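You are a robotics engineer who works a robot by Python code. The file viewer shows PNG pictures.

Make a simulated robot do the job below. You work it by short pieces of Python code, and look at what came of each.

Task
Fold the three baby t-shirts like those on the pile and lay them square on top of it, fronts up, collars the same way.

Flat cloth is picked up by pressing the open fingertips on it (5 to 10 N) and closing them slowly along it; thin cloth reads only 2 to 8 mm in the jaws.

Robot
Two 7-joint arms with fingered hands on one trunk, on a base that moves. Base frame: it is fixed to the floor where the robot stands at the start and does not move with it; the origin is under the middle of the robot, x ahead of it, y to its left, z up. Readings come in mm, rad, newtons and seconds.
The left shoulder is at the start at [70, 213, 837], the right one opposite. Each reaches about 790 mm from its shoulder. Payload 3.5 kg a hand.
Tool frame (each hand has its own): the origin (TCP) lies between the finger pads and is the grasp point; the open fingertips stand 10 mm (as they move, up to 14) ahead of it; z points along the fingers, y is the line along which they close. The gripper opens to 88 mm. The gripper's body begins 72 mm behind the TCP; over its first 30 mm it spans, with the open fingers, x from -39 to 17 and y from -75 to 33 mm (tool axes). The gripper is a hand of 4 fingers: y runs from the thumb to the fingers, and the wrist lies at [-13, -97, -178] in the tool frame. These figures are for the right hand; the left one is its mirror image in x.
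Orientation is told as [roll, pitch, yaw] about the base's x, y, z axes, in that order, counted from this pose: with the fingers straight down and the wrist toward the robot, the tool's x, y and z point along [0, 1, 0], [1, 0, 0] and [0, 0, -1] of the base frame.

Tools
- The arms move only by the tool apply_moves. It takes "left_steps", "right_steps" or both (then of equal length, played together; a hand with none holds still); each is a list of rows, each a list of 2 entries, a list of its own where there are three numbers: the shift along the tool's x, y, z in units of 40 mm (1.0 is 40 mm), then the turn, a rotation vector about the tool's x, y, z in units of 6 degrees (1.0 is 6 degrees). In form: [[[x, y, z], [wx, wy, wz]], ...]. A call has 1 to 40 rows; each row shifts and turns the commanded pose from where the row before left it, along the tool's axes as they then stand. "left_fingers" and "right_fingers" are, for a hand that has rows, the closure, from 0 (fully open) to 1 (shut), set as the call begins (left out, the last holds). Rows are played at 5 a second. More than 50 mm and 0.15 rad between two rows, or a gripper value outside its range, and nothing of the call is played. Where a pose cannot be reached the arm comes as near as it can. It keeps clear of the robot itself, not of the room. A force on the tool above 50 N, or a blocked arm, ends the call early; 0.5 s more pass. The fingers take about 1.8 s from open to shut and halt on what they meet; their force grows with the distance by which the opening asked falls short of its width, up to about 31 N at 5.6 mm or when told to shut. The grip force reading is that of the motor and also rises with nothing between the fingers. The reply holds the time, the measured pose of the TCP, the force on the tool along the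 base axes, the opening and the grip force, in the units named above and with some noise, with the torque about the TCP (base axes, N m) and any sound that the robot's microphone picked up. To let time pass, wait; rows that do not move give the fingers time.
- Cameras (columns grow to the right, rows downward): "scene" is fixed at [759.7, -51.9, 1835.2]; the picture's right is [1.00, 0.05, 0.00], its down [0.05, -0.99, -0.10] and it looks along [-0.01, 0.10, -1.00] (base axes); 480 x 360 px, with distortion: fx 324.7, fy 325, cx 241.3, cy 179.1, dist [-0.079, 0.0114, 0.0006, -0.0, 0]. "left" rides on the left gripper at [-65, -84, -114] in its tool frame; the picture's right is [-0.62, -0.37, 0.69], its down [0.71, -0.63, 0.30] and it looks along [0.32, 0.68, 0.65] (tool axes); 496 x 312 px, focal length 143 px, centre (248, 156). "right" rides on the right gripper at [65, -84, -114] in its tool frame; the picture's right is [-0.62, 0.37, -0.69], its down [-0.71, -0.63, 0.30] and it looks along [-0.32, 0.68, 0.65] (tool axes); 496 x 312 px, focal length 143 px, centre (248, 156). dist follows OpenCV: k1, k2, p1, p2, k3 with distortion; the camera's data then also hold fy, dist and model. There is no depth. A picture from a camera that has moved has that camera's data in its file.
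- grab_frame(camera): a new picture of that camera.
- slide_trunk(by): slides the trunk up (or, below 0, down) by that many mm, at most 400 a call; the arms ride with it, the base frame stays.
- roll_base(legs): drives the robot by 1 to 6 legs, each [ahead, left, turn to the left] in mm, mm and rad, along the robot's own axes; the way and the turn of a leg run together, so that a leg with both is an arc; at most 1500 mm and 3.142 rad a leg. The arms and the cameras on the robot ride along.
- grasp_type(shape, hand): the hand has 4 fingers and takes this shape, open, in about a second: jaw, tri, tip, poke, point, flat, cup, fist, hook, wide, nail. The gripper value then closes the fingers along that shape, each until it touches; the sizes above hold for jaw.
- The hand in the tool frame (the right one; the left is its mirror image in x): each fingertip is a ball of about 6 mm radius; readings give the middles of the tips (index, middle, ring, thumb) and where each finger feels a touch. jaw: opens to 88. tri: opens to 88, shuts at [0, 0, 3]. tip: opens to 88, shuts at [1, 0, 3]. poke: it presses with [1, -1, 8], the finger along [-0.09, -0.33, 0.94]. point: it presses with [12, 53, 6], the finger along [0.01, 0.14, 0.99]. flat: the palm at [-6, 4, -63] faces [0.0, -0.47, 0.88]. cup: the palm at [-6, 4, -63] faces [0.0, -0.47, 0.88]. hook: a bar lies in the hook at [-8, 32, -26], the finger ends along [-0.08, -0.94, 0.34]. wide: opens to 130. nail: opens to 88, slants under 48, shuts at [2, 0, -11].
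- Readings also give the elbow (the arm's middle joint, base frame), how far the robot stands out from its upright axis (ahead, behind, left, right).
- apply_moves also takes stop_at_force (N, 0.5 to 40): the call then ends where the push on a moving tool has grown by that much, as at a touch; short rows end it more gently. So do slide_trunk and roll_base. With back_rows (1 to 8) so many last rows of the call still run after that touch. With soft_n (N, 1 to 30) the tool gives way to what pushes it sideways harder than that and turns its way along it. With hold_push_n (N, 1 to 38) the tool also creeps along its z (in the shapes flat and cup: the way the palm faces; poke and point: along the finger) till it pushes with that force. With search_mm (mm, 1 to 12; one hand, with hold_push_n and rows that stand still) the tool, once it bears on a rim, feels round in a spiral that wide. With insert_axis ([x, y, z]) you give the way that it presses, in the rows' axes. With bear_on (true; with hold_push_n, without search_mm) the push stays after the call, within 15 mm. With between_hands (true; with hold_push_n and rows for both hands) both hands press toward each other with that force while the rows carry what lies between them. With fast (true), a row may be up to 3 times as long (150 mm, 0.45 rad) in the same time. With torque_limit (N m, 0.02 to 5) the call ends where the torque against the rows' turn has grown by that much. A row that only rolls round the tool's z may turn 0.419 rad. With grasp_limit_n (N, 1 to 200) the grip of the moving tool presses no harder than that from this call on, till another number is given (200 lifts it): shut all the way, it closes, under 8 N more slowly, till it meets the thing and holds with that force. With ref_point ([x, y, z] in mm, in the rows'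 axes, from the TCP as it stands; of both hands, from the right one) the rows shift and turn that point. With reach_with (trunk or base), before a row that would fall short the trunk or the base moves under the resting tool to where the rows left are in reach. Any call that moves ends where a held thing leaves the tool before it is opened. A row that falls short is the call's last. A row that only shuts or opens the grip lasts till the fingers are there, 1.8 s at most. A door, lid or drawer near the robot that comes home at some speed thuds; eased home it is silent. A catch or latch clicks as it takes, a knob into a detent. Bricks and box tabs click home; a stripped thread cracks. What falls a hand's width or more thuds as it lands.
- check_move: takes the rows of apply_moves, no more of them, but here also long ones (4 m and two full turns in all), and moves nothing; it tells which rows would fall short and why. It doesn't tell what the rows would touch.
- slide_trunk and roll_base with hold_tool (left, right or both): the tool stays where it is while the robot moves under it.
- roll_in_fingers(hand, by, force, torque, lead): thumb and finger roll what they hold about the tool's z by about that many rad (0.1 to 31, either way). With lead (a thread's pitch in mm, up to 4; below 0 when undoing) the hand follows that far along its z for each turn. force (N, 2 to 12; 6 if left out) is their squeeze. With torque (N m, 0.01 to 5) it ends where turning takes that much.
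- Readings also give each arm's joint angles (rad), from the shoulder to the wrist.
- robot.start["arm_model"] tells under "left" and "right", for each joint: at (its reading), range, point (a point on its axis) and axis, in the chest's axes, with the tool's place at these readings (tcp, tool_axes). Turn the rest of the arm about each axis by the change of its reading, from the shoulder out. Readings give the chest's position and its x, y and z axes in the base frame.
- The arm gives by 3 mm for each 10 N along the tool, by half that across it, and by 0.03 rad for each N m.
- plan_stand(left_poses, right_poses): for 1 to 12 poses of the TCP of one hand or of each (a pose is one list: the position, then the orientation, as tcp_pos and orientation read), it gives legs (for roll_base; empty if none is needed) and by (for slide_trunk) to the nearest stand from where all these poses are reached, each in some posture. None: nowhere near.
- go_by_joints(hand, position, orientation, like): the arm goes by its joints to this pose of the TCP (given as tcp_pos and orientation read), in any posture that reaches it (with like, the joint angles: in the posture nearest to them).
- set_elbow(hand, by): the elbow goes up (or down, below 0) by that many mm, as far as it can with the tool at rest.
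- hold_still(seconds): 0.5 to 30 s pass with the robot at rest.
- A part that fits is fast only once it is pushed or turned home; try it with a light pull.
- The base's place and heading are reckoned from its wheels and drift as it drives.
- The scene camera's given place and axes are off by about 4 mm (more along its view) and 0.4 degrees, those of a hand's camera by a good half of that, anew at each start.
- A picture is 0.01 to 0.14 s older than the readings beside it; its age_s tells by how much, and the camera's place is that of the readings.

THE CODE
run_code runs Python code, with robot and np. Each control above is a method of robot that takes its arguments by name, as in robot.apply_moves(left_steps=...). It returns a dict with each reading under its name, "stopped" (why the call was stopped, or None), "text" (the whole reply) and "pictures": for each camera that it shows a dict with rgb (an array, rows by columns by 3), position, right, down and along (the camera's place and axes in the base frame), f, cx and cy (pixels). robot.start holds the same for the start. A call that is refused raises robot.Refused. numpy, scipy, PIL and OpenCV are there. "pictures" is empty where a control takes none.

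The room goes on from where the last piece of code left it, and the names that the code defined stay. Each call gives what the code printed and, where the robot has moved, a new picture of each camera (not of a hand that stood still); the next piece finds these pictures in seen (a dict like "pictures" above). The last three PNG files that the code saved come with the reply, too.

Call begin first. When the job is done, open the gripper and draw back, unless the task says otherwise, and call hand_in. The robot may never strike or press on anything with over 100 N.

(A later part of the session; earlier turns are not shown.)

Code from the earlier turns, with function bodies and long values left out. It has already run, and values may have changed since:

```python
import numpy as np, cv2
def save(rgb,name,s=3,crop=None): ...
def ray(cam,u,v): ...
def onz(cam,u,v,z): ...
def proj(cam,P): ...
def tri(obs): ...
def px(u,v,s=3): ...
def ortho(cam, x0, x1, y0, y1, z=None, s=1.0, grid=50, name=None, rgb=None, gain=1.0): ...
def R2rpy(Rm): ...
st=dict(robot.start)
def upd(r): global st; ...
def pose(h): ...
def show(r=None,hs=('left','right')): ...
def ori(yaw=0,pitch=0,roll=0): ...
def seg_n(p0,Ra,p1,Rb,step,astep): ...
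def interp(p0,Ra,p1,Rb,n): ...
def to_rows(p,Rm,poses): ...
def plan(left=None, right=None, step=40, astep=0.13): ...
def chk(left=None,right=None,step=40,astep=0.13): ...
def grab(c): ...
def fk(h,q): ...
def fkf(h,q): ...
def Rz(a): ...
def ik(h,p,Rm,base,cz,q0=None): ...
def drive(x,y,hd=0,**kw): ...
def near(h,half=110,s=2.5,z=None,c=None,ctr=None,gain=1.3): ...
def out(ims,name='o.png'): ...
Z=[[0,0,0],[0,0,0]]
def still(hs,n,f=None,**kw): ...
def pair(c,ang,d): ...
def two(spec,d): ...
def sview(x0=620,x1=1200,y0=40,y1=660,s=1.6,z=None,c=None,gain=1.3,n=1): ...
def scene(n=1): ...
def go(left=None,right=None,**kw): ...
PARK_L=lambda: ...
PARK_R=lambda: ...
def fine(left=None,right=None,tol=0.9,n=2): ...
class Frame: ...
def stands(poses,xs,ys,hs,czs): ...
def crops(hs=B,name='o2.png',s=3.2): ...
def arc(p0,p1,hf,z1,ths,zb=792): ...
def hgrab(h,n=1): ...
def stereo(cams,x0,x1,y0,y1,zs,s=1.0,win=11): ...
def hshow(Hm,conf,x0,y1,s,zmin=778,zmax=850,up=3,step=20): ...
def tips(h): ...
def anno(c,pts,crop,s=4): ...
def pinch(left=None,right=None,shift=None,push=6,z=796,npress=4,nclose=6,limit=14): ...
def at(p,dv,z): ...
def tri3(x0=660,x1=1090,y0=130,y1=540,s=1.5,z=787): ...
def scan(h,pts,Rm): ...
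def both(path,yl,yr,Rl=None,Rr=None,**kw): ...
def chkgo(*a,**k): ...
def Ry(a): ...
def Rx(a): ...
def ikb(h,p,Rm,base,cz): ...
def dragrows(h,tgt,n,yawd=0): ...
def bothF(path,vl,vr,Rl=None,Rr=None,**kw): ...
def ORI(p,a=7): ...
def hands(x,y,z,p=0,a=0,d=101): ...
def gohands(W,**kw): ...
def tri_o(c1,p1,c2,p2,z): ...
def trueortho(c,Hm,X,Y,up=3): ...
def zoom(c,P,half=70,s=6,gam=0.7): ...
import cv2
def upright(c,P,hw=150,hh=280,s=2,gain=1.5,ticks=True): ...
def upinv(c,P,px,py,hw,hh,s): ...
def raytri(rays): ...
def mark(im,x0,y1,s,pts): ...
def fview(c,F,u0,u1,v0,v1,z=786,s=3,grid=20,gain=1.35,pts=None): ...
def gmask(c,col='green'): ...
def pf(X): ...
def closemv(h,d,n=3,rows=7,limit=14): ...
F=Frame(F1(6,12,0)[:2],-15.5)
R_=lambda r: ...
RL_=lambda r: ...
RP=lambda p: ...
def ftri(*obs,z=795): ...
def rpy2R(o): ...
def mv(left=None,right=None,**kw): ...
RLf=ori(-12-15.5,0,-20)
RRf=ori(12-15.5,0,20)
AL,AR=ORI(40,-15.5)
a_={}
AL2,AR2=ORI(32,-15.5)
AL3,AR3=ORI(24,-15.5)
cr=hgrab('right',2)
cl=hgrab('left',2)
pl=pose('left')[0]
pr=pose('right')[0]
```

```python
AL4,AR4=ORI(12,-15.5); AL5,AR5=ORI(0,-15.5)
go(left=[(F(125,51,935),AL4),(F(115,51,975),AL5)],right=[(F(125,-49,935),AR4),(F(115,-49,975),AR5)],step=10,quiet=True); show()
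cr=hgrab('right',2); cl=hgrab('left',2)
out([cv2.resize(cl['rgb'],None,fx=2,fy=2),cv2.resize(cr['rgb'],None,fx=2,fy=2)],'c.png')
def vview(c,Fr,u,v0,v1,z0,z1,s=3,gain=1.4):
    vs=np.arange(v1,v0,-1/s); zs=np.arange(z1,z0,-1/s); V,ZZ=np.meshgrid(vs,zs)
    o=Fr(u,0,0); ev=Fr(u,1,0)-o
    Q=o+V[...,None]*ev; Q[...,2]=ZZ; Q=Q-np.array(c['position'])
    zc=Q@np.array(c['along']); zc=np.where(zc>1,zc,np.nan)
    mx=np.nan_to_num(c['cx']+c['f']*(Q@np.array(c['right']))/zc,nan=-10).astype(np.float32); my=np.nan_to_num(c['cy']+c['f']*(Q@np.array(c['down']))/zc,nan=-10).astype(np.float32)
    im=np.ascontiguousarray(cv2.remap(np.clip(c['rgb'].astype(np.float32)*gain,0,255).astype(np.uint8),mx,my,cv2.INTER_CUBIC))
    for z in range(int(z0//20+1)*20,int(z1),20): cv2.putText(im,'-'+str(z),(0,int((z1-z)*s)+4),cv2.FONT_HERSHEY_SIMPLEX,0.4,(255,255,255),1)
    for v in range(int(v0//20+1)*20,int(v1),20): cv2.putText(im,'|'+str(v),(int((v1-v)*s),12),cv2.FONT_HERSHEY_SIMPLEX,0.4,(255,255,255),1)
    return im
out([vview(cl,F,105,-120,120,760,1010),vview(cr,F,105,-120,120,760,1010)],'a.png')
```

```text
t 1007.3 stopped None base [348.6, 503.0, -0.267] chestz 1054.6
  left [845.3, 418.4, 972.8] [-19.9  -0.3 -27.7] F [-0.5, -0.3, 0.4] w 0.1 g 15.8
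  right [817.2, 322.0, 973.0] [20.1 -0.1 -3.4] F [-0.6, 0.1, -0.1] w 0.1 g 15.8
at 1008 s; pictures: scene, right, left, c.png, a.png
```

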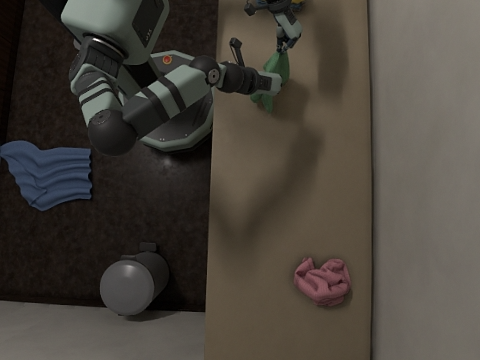

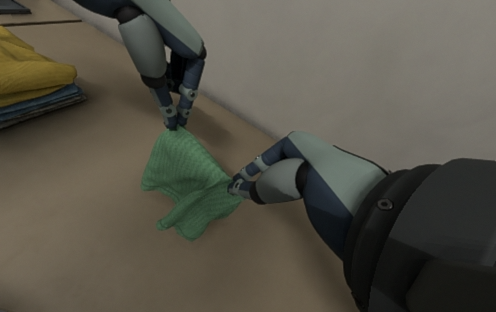

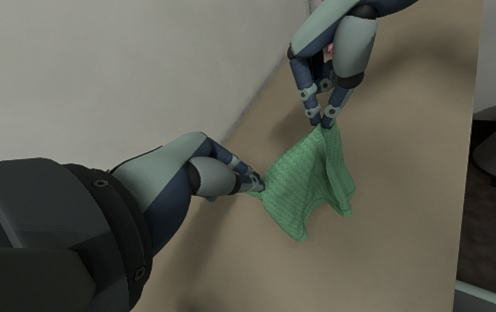

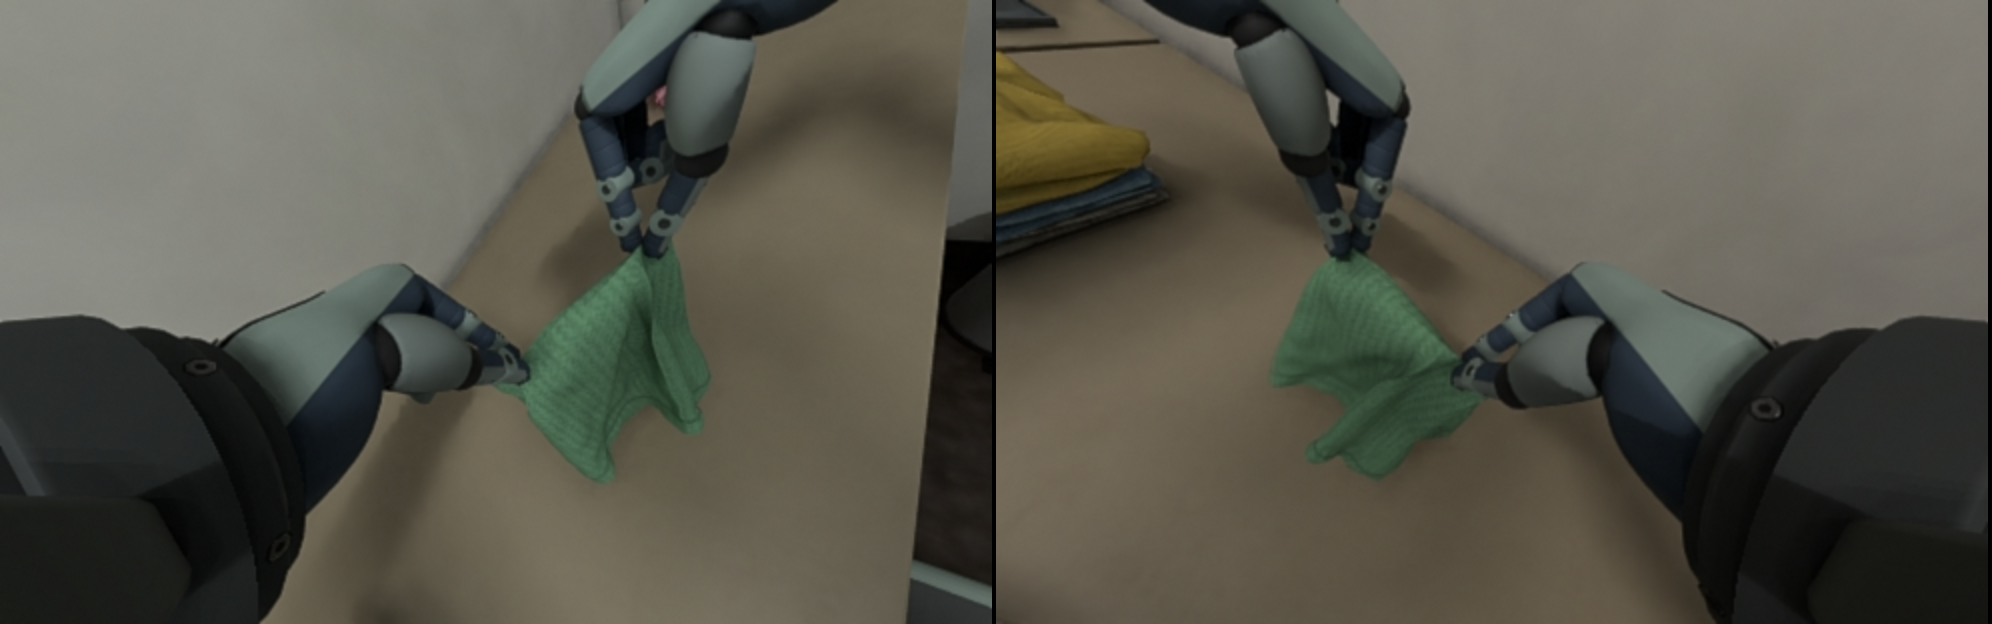

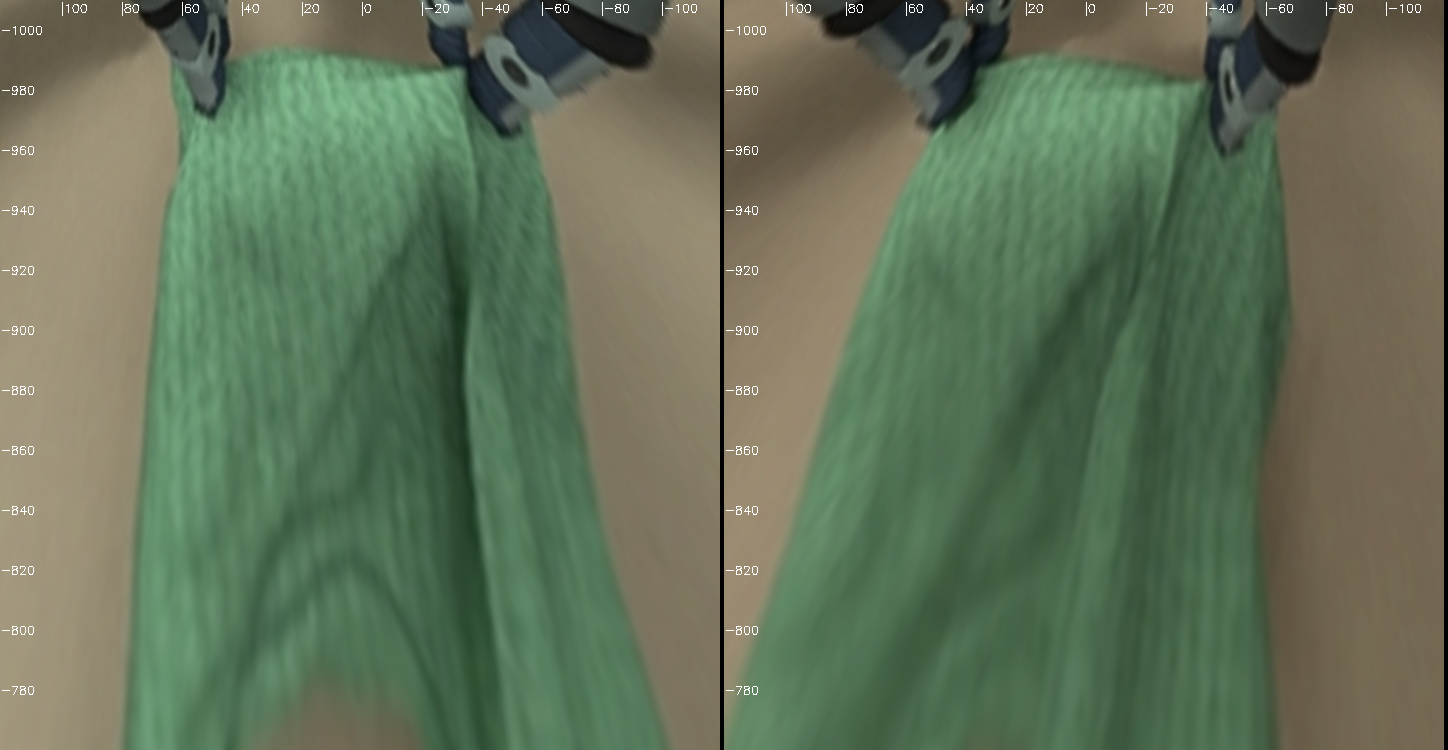

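```python
def pray(c,px,py):
    d=np.array(c['along'])+(px-c['cx'])/c['f']*np.array(c['right'])+(py-c['cy'])/c['f']*np.array(c['down']); return np.array(c['position'],float),d/np.linalg.norm(d)
def ptri(a,b): 
    X,e=raytri([pray(cl,*a),pray(cr,*b)]); return pf(X),e
for a,b in [((303,240),(142,190)),((347,216),(160,229)),((355,192),(191,238)),((322,203),(170,197))]: print(ptri(a,b))
def crop(c,x0,x1,y0,y1,s,g=1.5): return cv2.resize(np.clip(c['rgb'][y0:y1,x0:x1]*g,0,255).astype(np.uint8),None,fx=s,fy=s,interpolation=cv2.INTER_CUBIC)
out([crop(cl,235,375,110,255,7),crop(cr,125,265,110,255,7)],'a.png')
out([fview(scene(3),F,0,220,-110,130,z=850,s=4)],'b.png')
```

```text
(array([ 73.9,  62.1, 815.5]), [2.8, 2.8])
(array([ 52.9, -11.3, 833.5]), [1.9, 1.9])
(array([ 71.5, -54.9, 819.4]), [1.5, 1.5])
(array([ 79. ,   6.3, 882.4]), [0.2, 0.2])
at 1008 s; pictures: a.png, b.png
```

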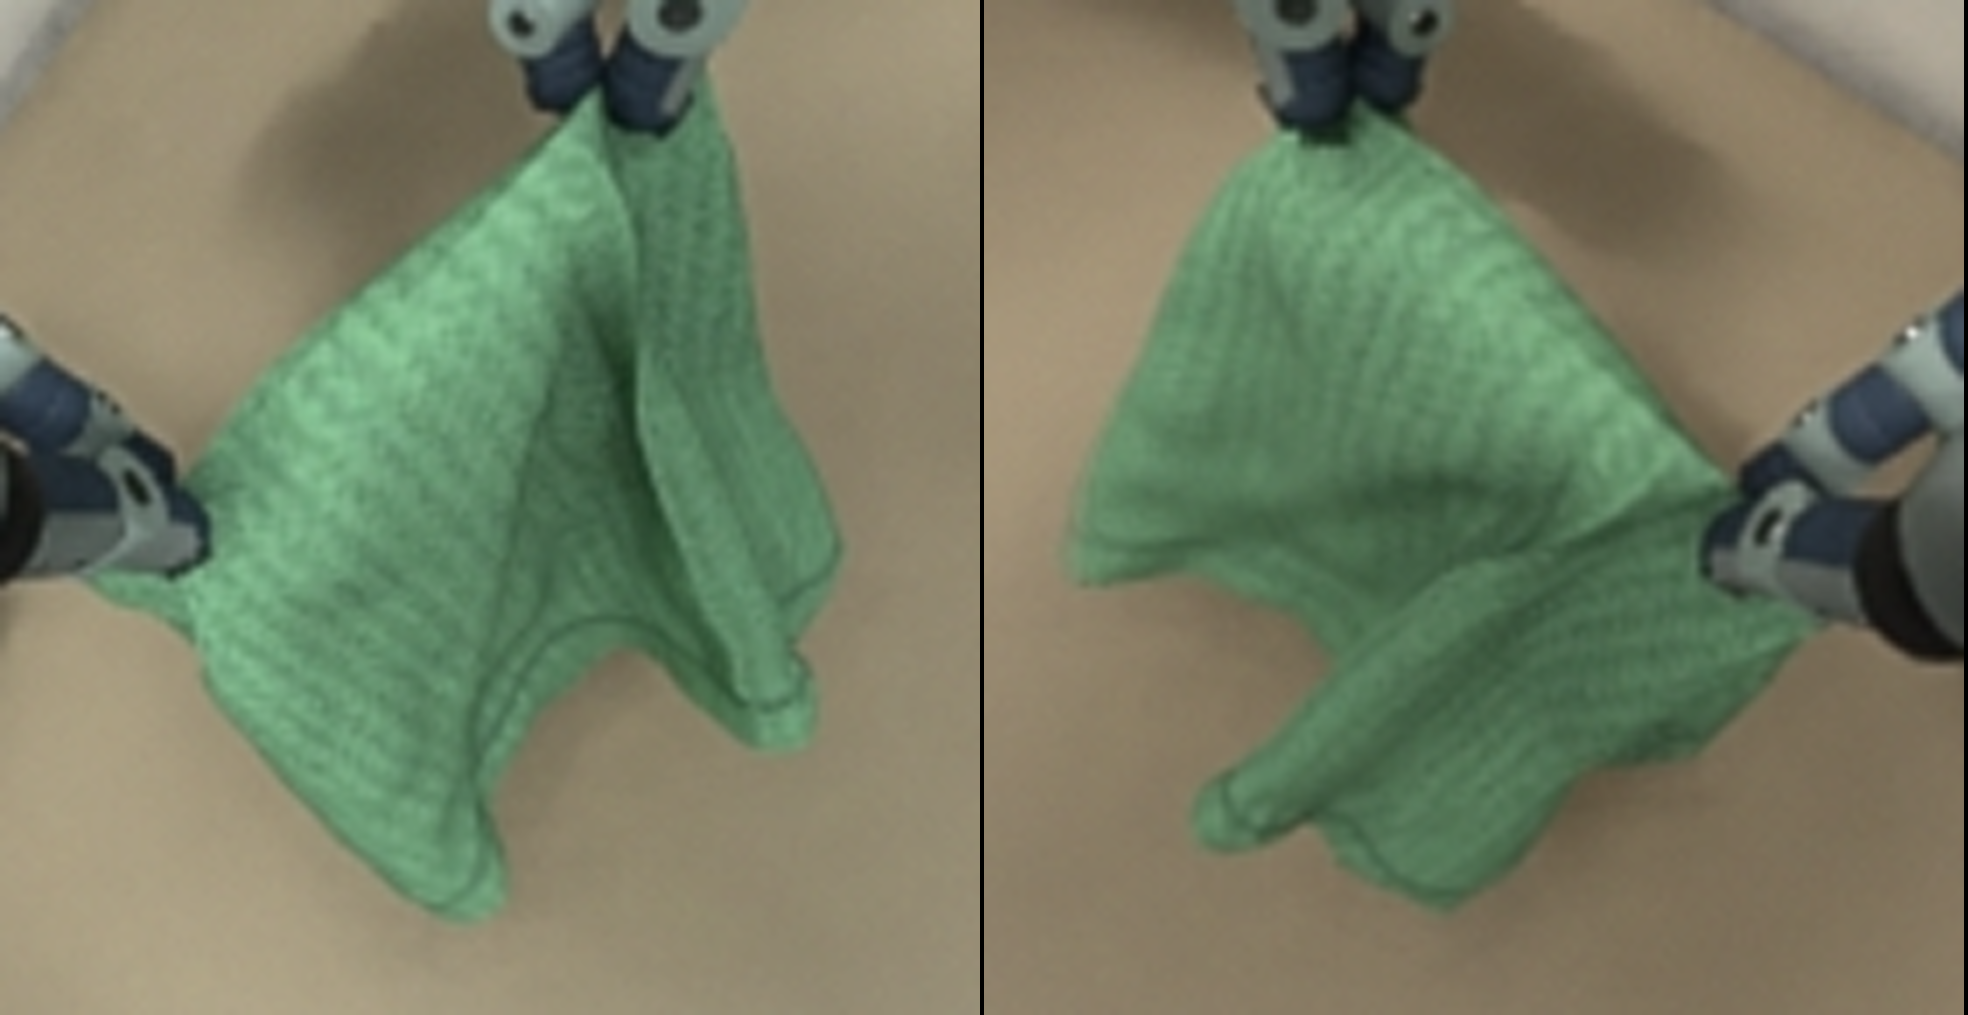

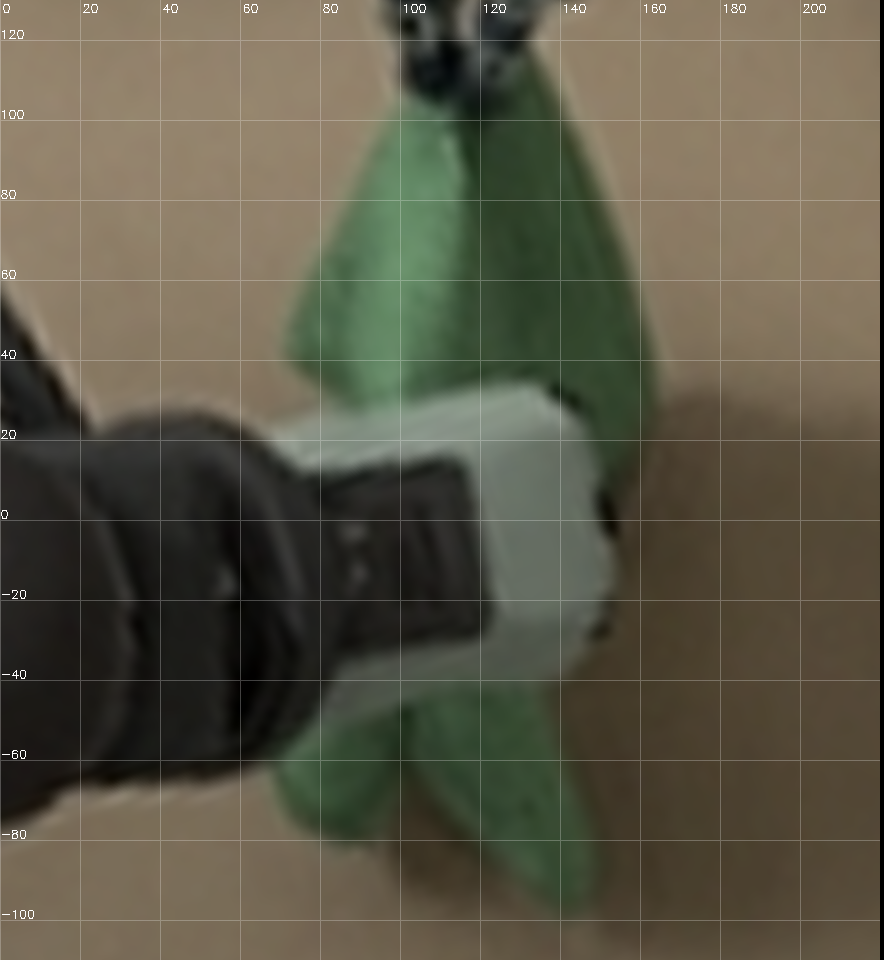

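```python
def gF(path,vl=51,vr=-49,a=-15.5,**kw):
    return go(left=[(F(u,vl,z),ORI(p,a)[0]) for u,z,p in path],right=[(F(u,vr,z),ORI(p,a)[1]) for u,z,p in path],**kw)
gF([(110,985,0)],step=10,quiet=True)
upd(robot.roll_base(legs=[[-70,0,0]])); show(); print(pf(pose('left')[0]))
gF([(40,975,0),(80,958,5)],step=12,quiet=True)
upd(robot.roll_base(legs=[[70,0,0]],hold_tool='both')); show()
gF([(125,930,12),(170,890,20)],step=12,quiet=True)
cr=hgrab('right',2); cl=hgrab('left',2)
out([cv2.resize(cl['rgb'],None,fx=2,fy=2),cv2.resize(cr['rgb'],None,fx=2,fy=2)],'c.png')
```

```text
t 1010.9 stopped None base [281.0, 521.2, -0.271] chestz 1054.8
  left [772.5, 438.3, 985.3] [-19.9   0.  -27.4] F [0.0, 0.5, -0.8] w 0.1 g 15.6
  right [744.1, 339.7, 985.5] [20.1 -0.1 -3.4] F [0.1, 0.2, -0.6] w 0.1 g 16.3
[ 40.1  51.7 985.3]
t 1014.7 stopped None base [349.2, 502.9, -0.267] chestz 1055.9
  left [808.5, 426.7, 960.1] [-21.1   4.6 -27.7] F [0.0, 0.0, 0.2] w 0.1 g 16.1
  right [783.7, 330.1, 959.2] [21.2  5.  -3.4] F [0.6, -0.9, -0.5] w 0.1 g 16.1
at 1018 s; pictures: scene, right, left, c.png
```

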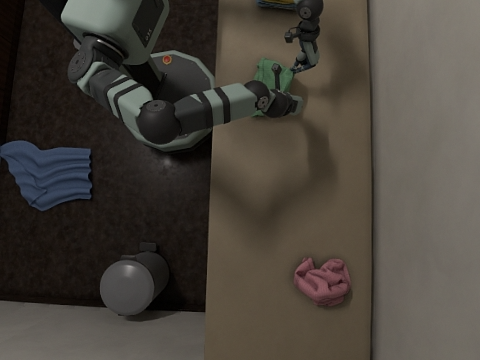

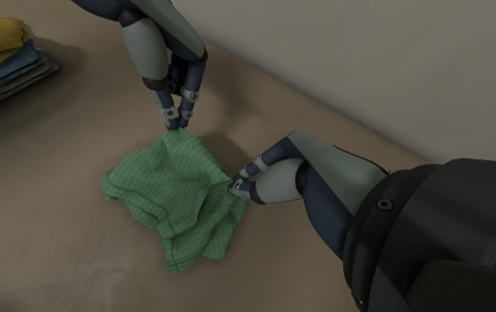

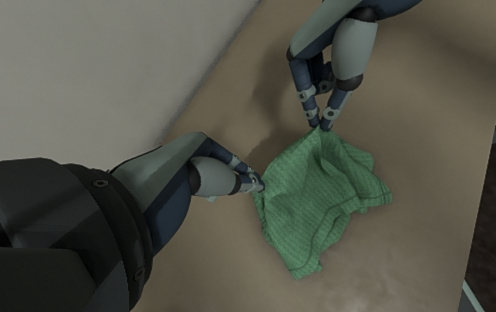

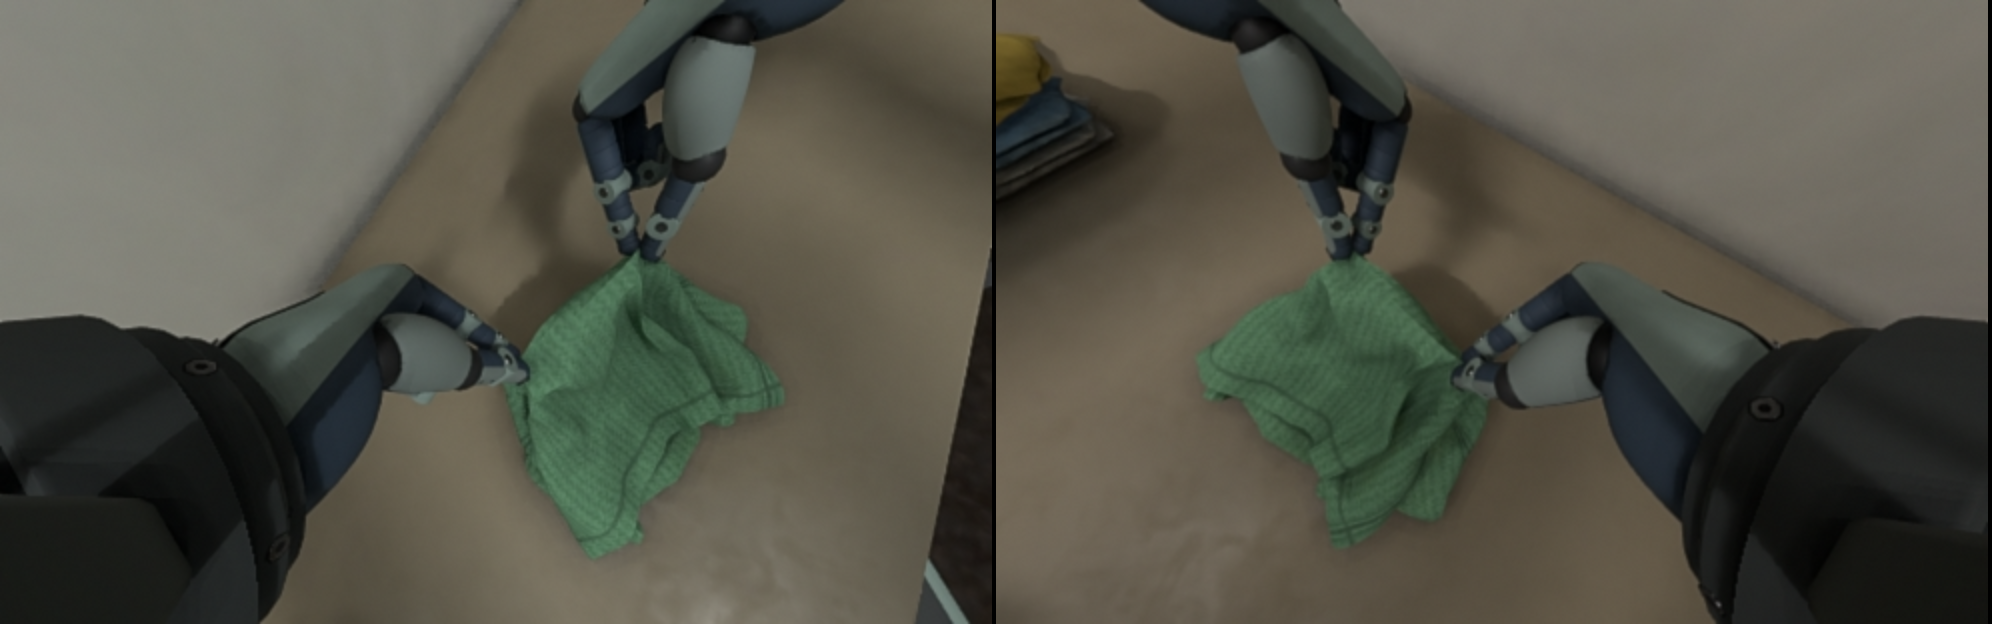

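```python
upd(robot.roll_base(legs=[[68,0,0]])); show(); print(pf(pose('left')[0]))
gF([(270,860,15),(300,825,15)],step=12,quiet=True)
cr=hgrab('right',2); cl=hgrab('left',2)
out([cv2.resize(cl['rgb'],None,fx=2,fy=2),cv2.resize(cr['rgb'],None,fx=2,fy=2)],'c.png')
out([fview(cl,F,60,330,-130,130,z=797,s=3.4),fview(cr,F,60,330,-130,130,z=797,s=3.4)],'a.png')
```

```text
t 1020.2 stopped None base [414.1, 483.8, -0.27] chestz 1055.0
  left [963.5, 383.9, 888.4] [-24.2  19.5 -28. ] F [0.1, -0.1, -0.4] w 0.1 g 15.9
  right [937.8, 288.5, 890.9] [24.4 19.6 -2.7] F [0.2, 0.7, -0.4] w 0.1 g 16.4
[238.7  50.3 888.4]
at 1023 s; pictures: scene, right, left, c.png, a.png
```

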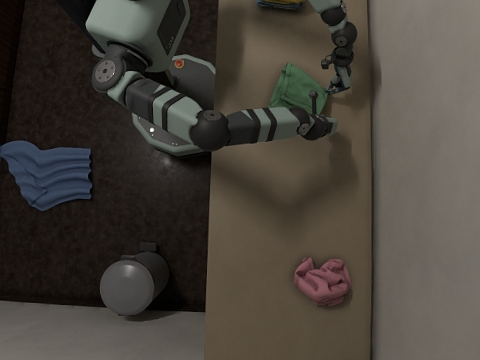

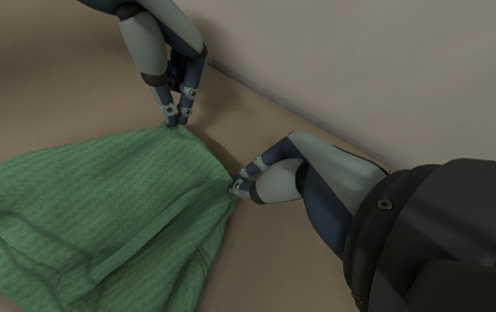

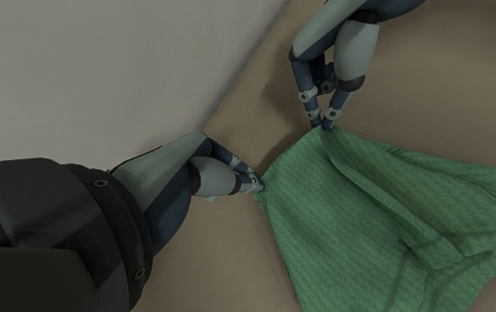

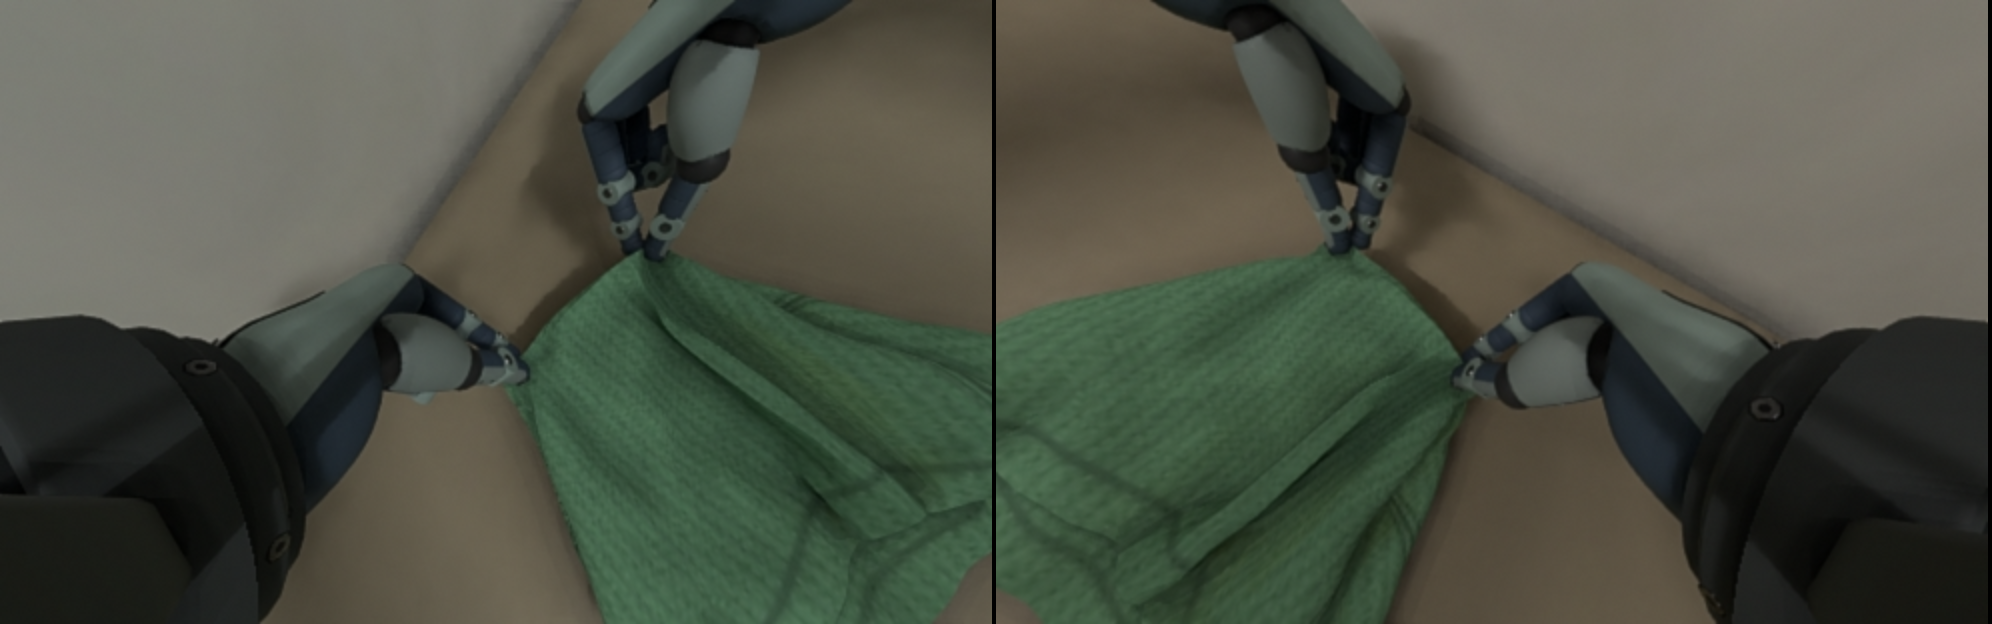

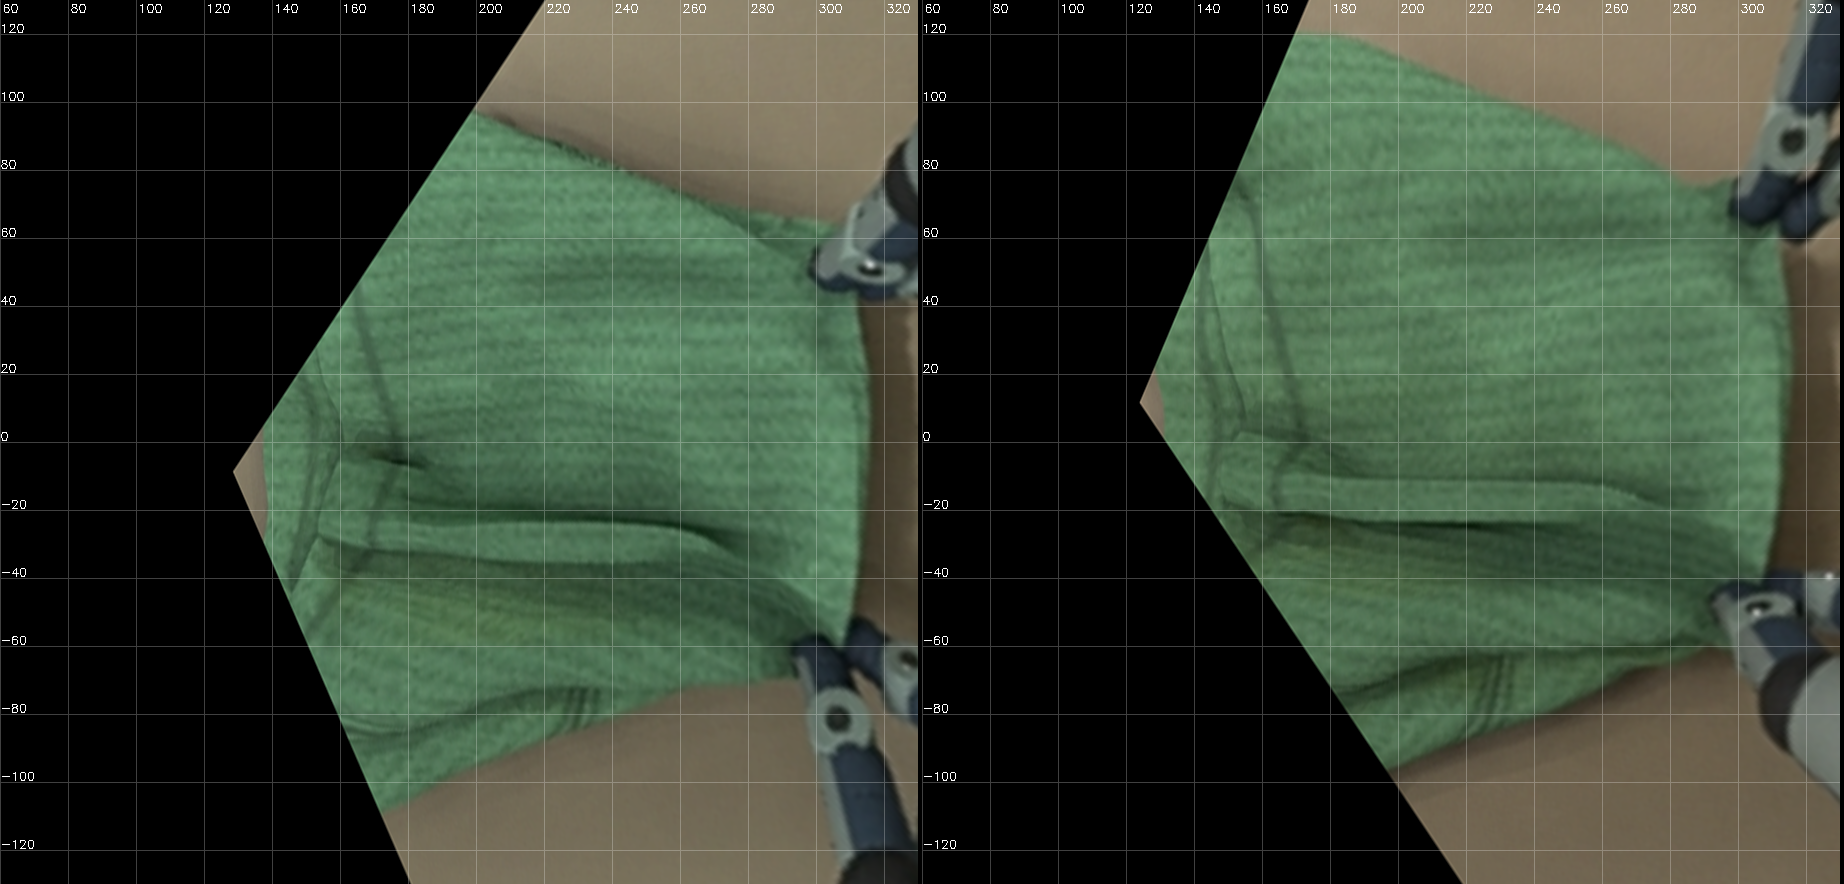

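```python
gF([(312,803,15)],step=10,quiet=True)
still(('left','right'),3,f=0.72)
gF([(316,830,10),(260,900,0)],step=20,quiet=True)
go(left=[(F(200,100,920),RLf)],right=[(F(200,-100,920),RRf)],step=30,quiet=True)
cr=hgrab('right',2); cl=hgrab('left',2)
out([cv2.resize(cl['rgb'],None,fx=2,fy=2),cv2.resize(cr['rgb'],None,fx=2,fy=2)],'c.png')
out([fview(cl,F,80,350,-150,150,z=797,s=3.4),fview(cr,F,80,350,-150,150,z=797,s=3.4)],'a.png')
```

```text
at 1029 s; pictures: scene, right, left, c.png, a.png
```

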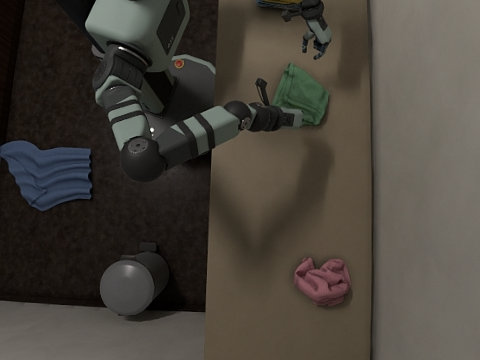

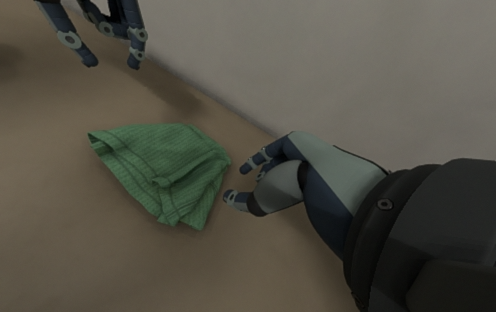

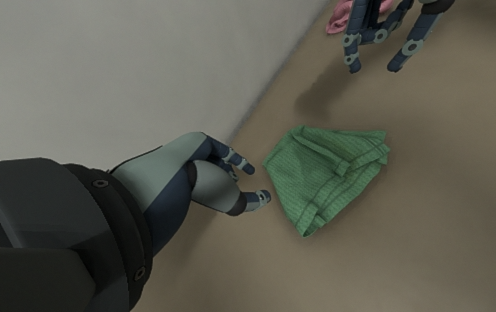

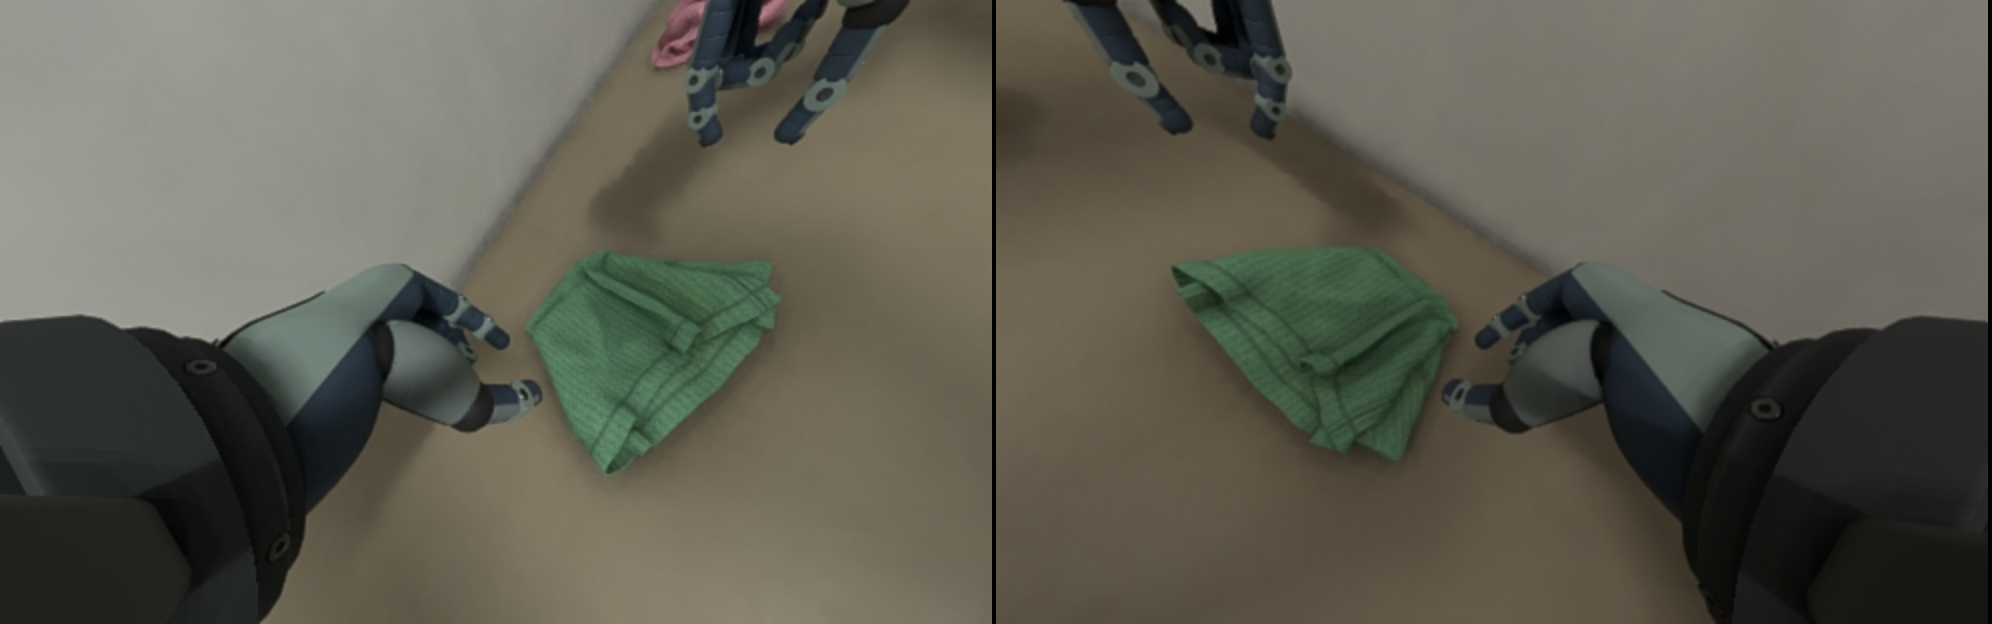

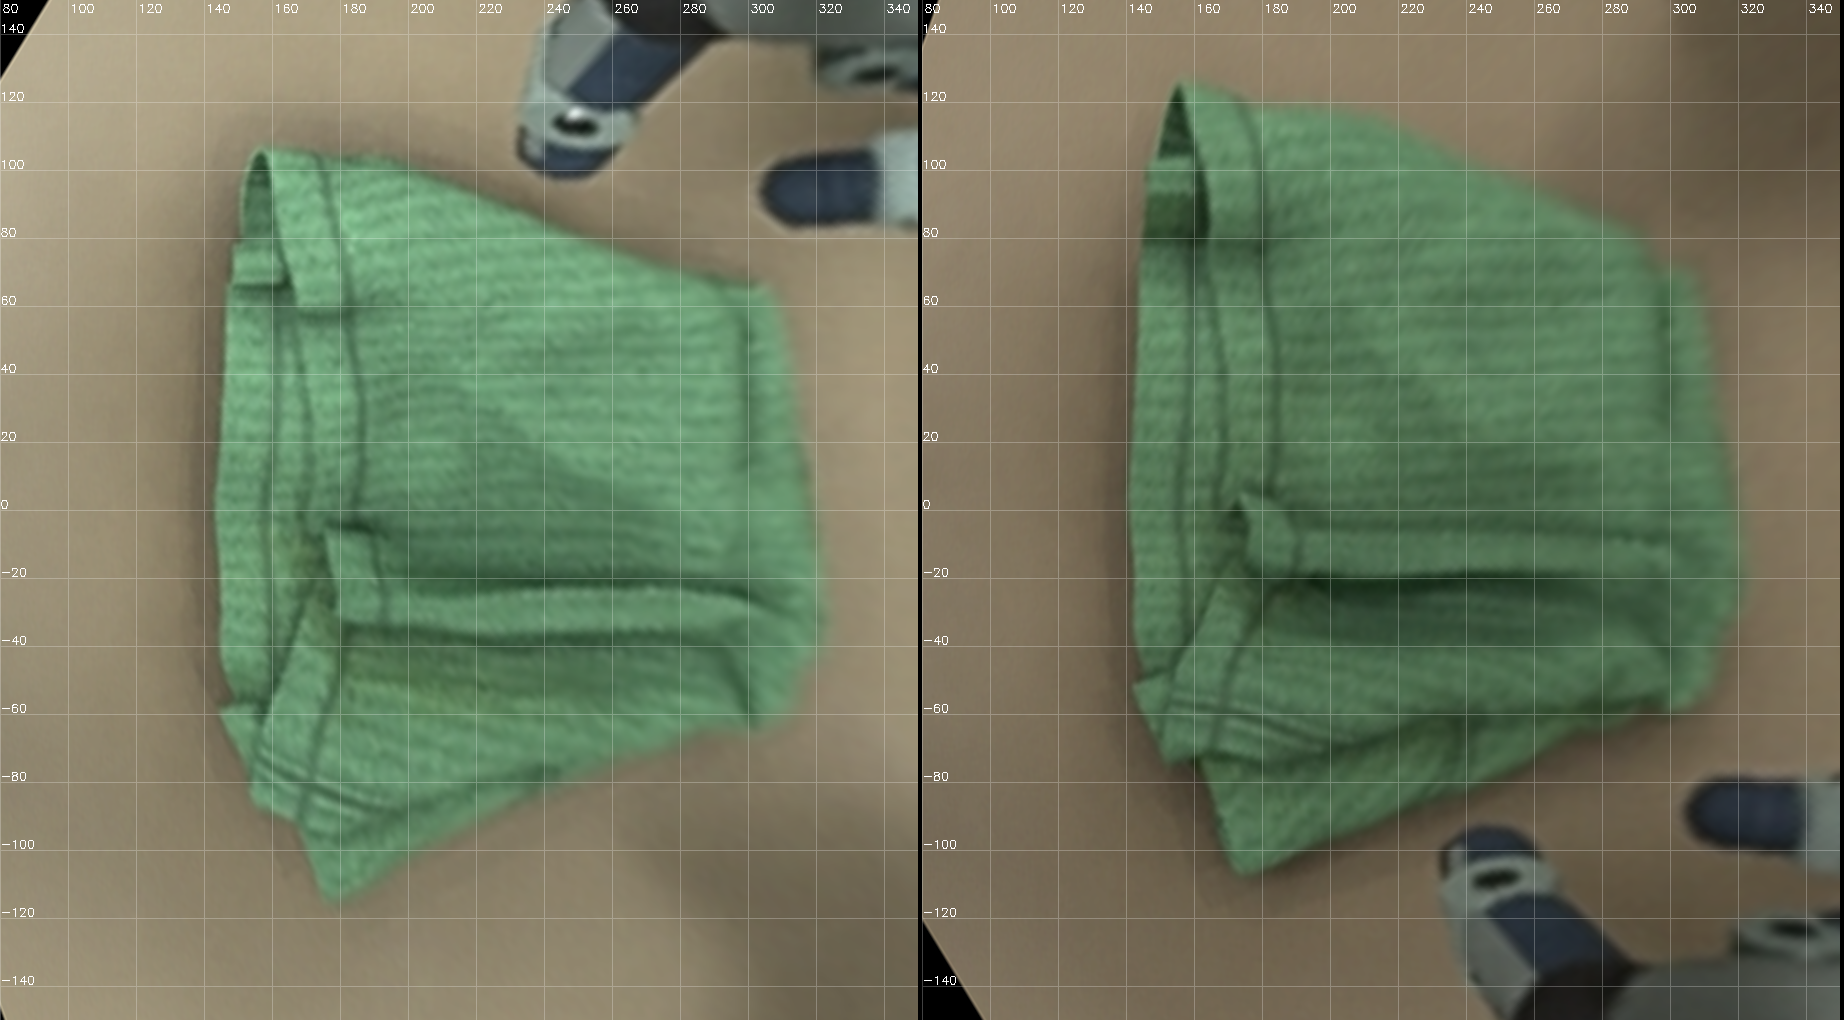

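```python
for a,b in [((155,-72),(153,-56)),((155,-86),(151,-73)),((145,-58),(143,-52)),((178,-115),(174,-106)),((156,105),(156,124)),((149,72),(146,98)),((176,-7),(174,4)),((195,-88),(195,-68))]:
    print(ftri((cl,*a),(cr,*b),z=797))
RRv=ori(-15.5+80,0,5)
print(chk(right=[(F(170,-75,880),RRv),(F(170,-72,800),RRv)])['text'][:200])
go(left=[(F(200,100,920),RLf)],right=[(F(170,-72,850),RRv)],step=30,rf=0.76,quiet=True)
cr=hgrab('right',2); cl=hgrab('left',2)
out([fview(cl,F,110,250,-140,0,z=802,s=6,grid=10,pts=tips('right')),fview(cr,F,110,250,-140,0,z=802,s=6,grid=10,pts=tips('right'))],'a.png')
```

```text
(array([151. , -59. , 816.3]), [0.9, 0.9])
(array([150.6, -74.4, 812.9]), [1.8, 1.8])
(array([143.1, -53.3, 804.6]), [0.9, 0.9])
(array([ 173.4, -105.5,  807.9]), [1.8, 1.8])
(array([152.3, 104.3, 819.6]), [0.0, 0.0])
(array([143.6,  75. , 827.2]), [1.2, 1.2])
(array([171.7,  -1.3, 810.7]), [0.9, 0.9])
(array([187.4, -70.6, 820.7]), [0.0, 0.0])
every row is in reach
right fingertips at the last pose, as now bent (base frame): [[872.0, 301.0, 796.0], [872.0, 276.0, 837.0], [884.0, 268.0, 843.0], [856.0, 267.0, 797.0]]
at 1032 s; pictures: scene, right, a.png
```

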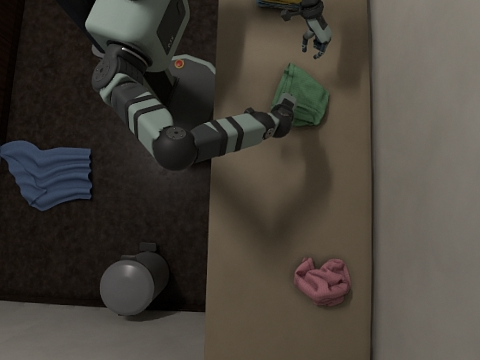

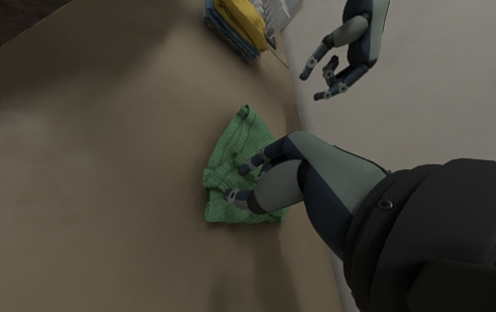

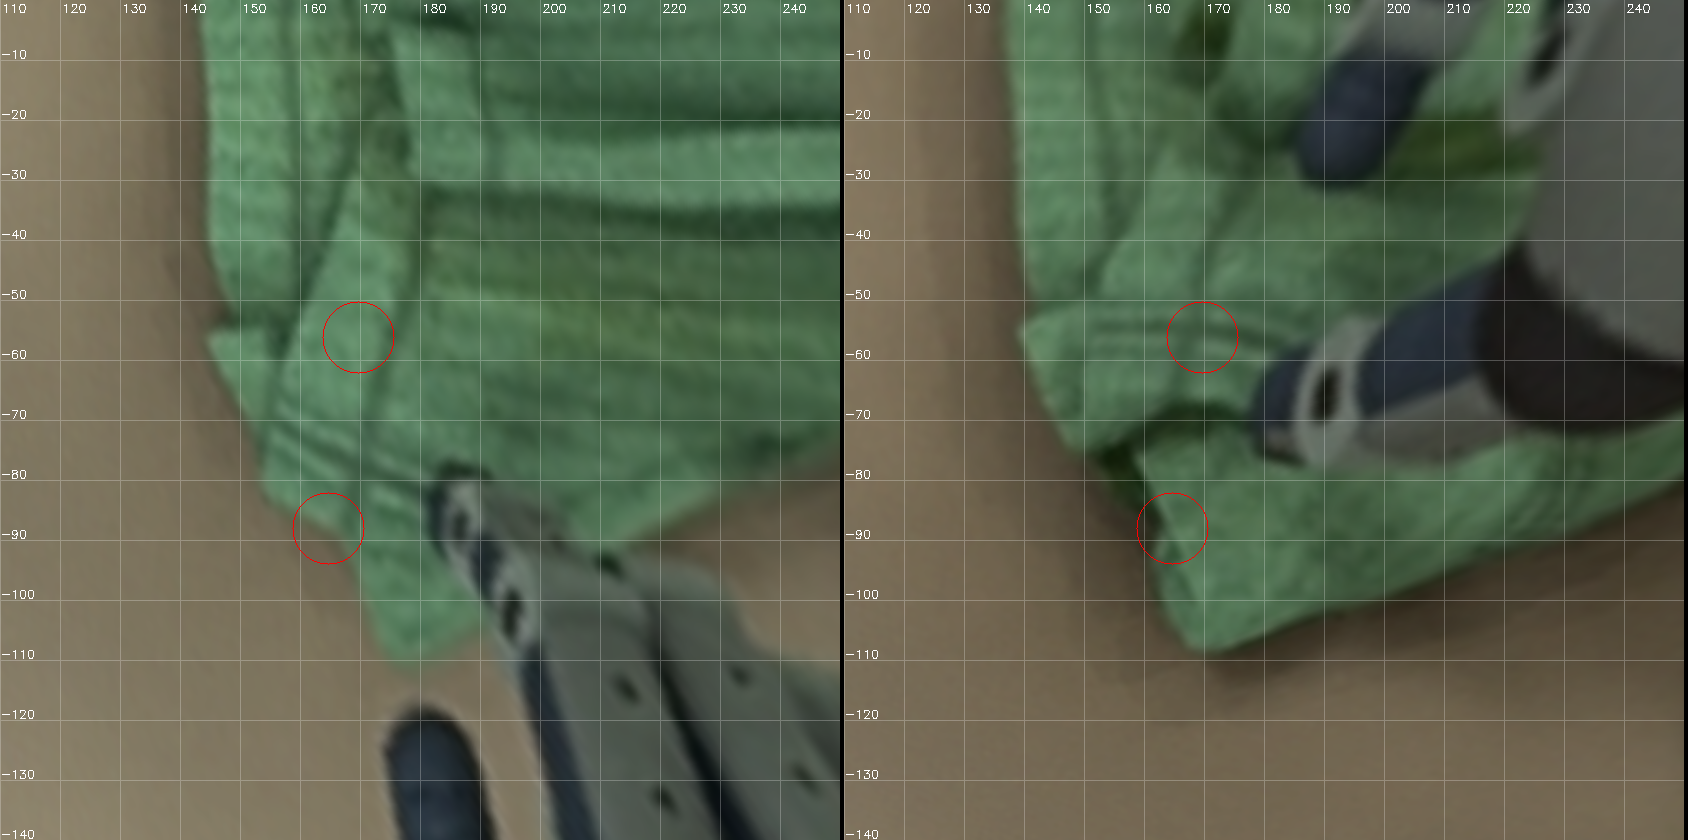

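```python
RRv=ori(-15.5+78,0,5)
go(right=[(F(166,-67,825),RRv),(F(166,-67,807),RRv)],step=10,rf=0.74,quiet=True); show(hs=('right',)); print([pf(t) for t in tips('right')])
closemv('right',[0,0,-1])
go(right=[(F(168,-67,860),RRv)],step=12,quiet=True)
cr=hgrab('right',2); cl=hgrab('left',2)
out([cv2.resize(cl['rgb'],None,fx=2,fy=2),cv2.resize(cr['rgb'],None,fx=2,fy=2)],'c.png')
out([upright(cl,pose('right')[0]-[0,0,20],hw=90,hh=70,s=6)],'a.png')
```

```text
t 1033.0 stopped None base [414.1, 483.8, -0.27] chestz 1055.9
  right [863.4, 290.5, 806.3] [ 5.   0.  62.5] F [0.2, 0.3, -0.1] w 19.4 g 0.0
[array([169.8, -49.4, 802.1]), array([163.4, -83.9, 803. ])]
t 1035.7 stopped None base [414.1, 483.8, -0.27] chestz 1055.9
  right [862.9, 289.7, 805.4] [ 5.   0.  62.5] F [1.0, 0.5, -0.1] w 0.1 g 13.9
[[0.8, 5.3, 4.0], [-0.4, -8.0, 3.8]]
at 1037 s; pictures: scene, right, c.png, a.png
```

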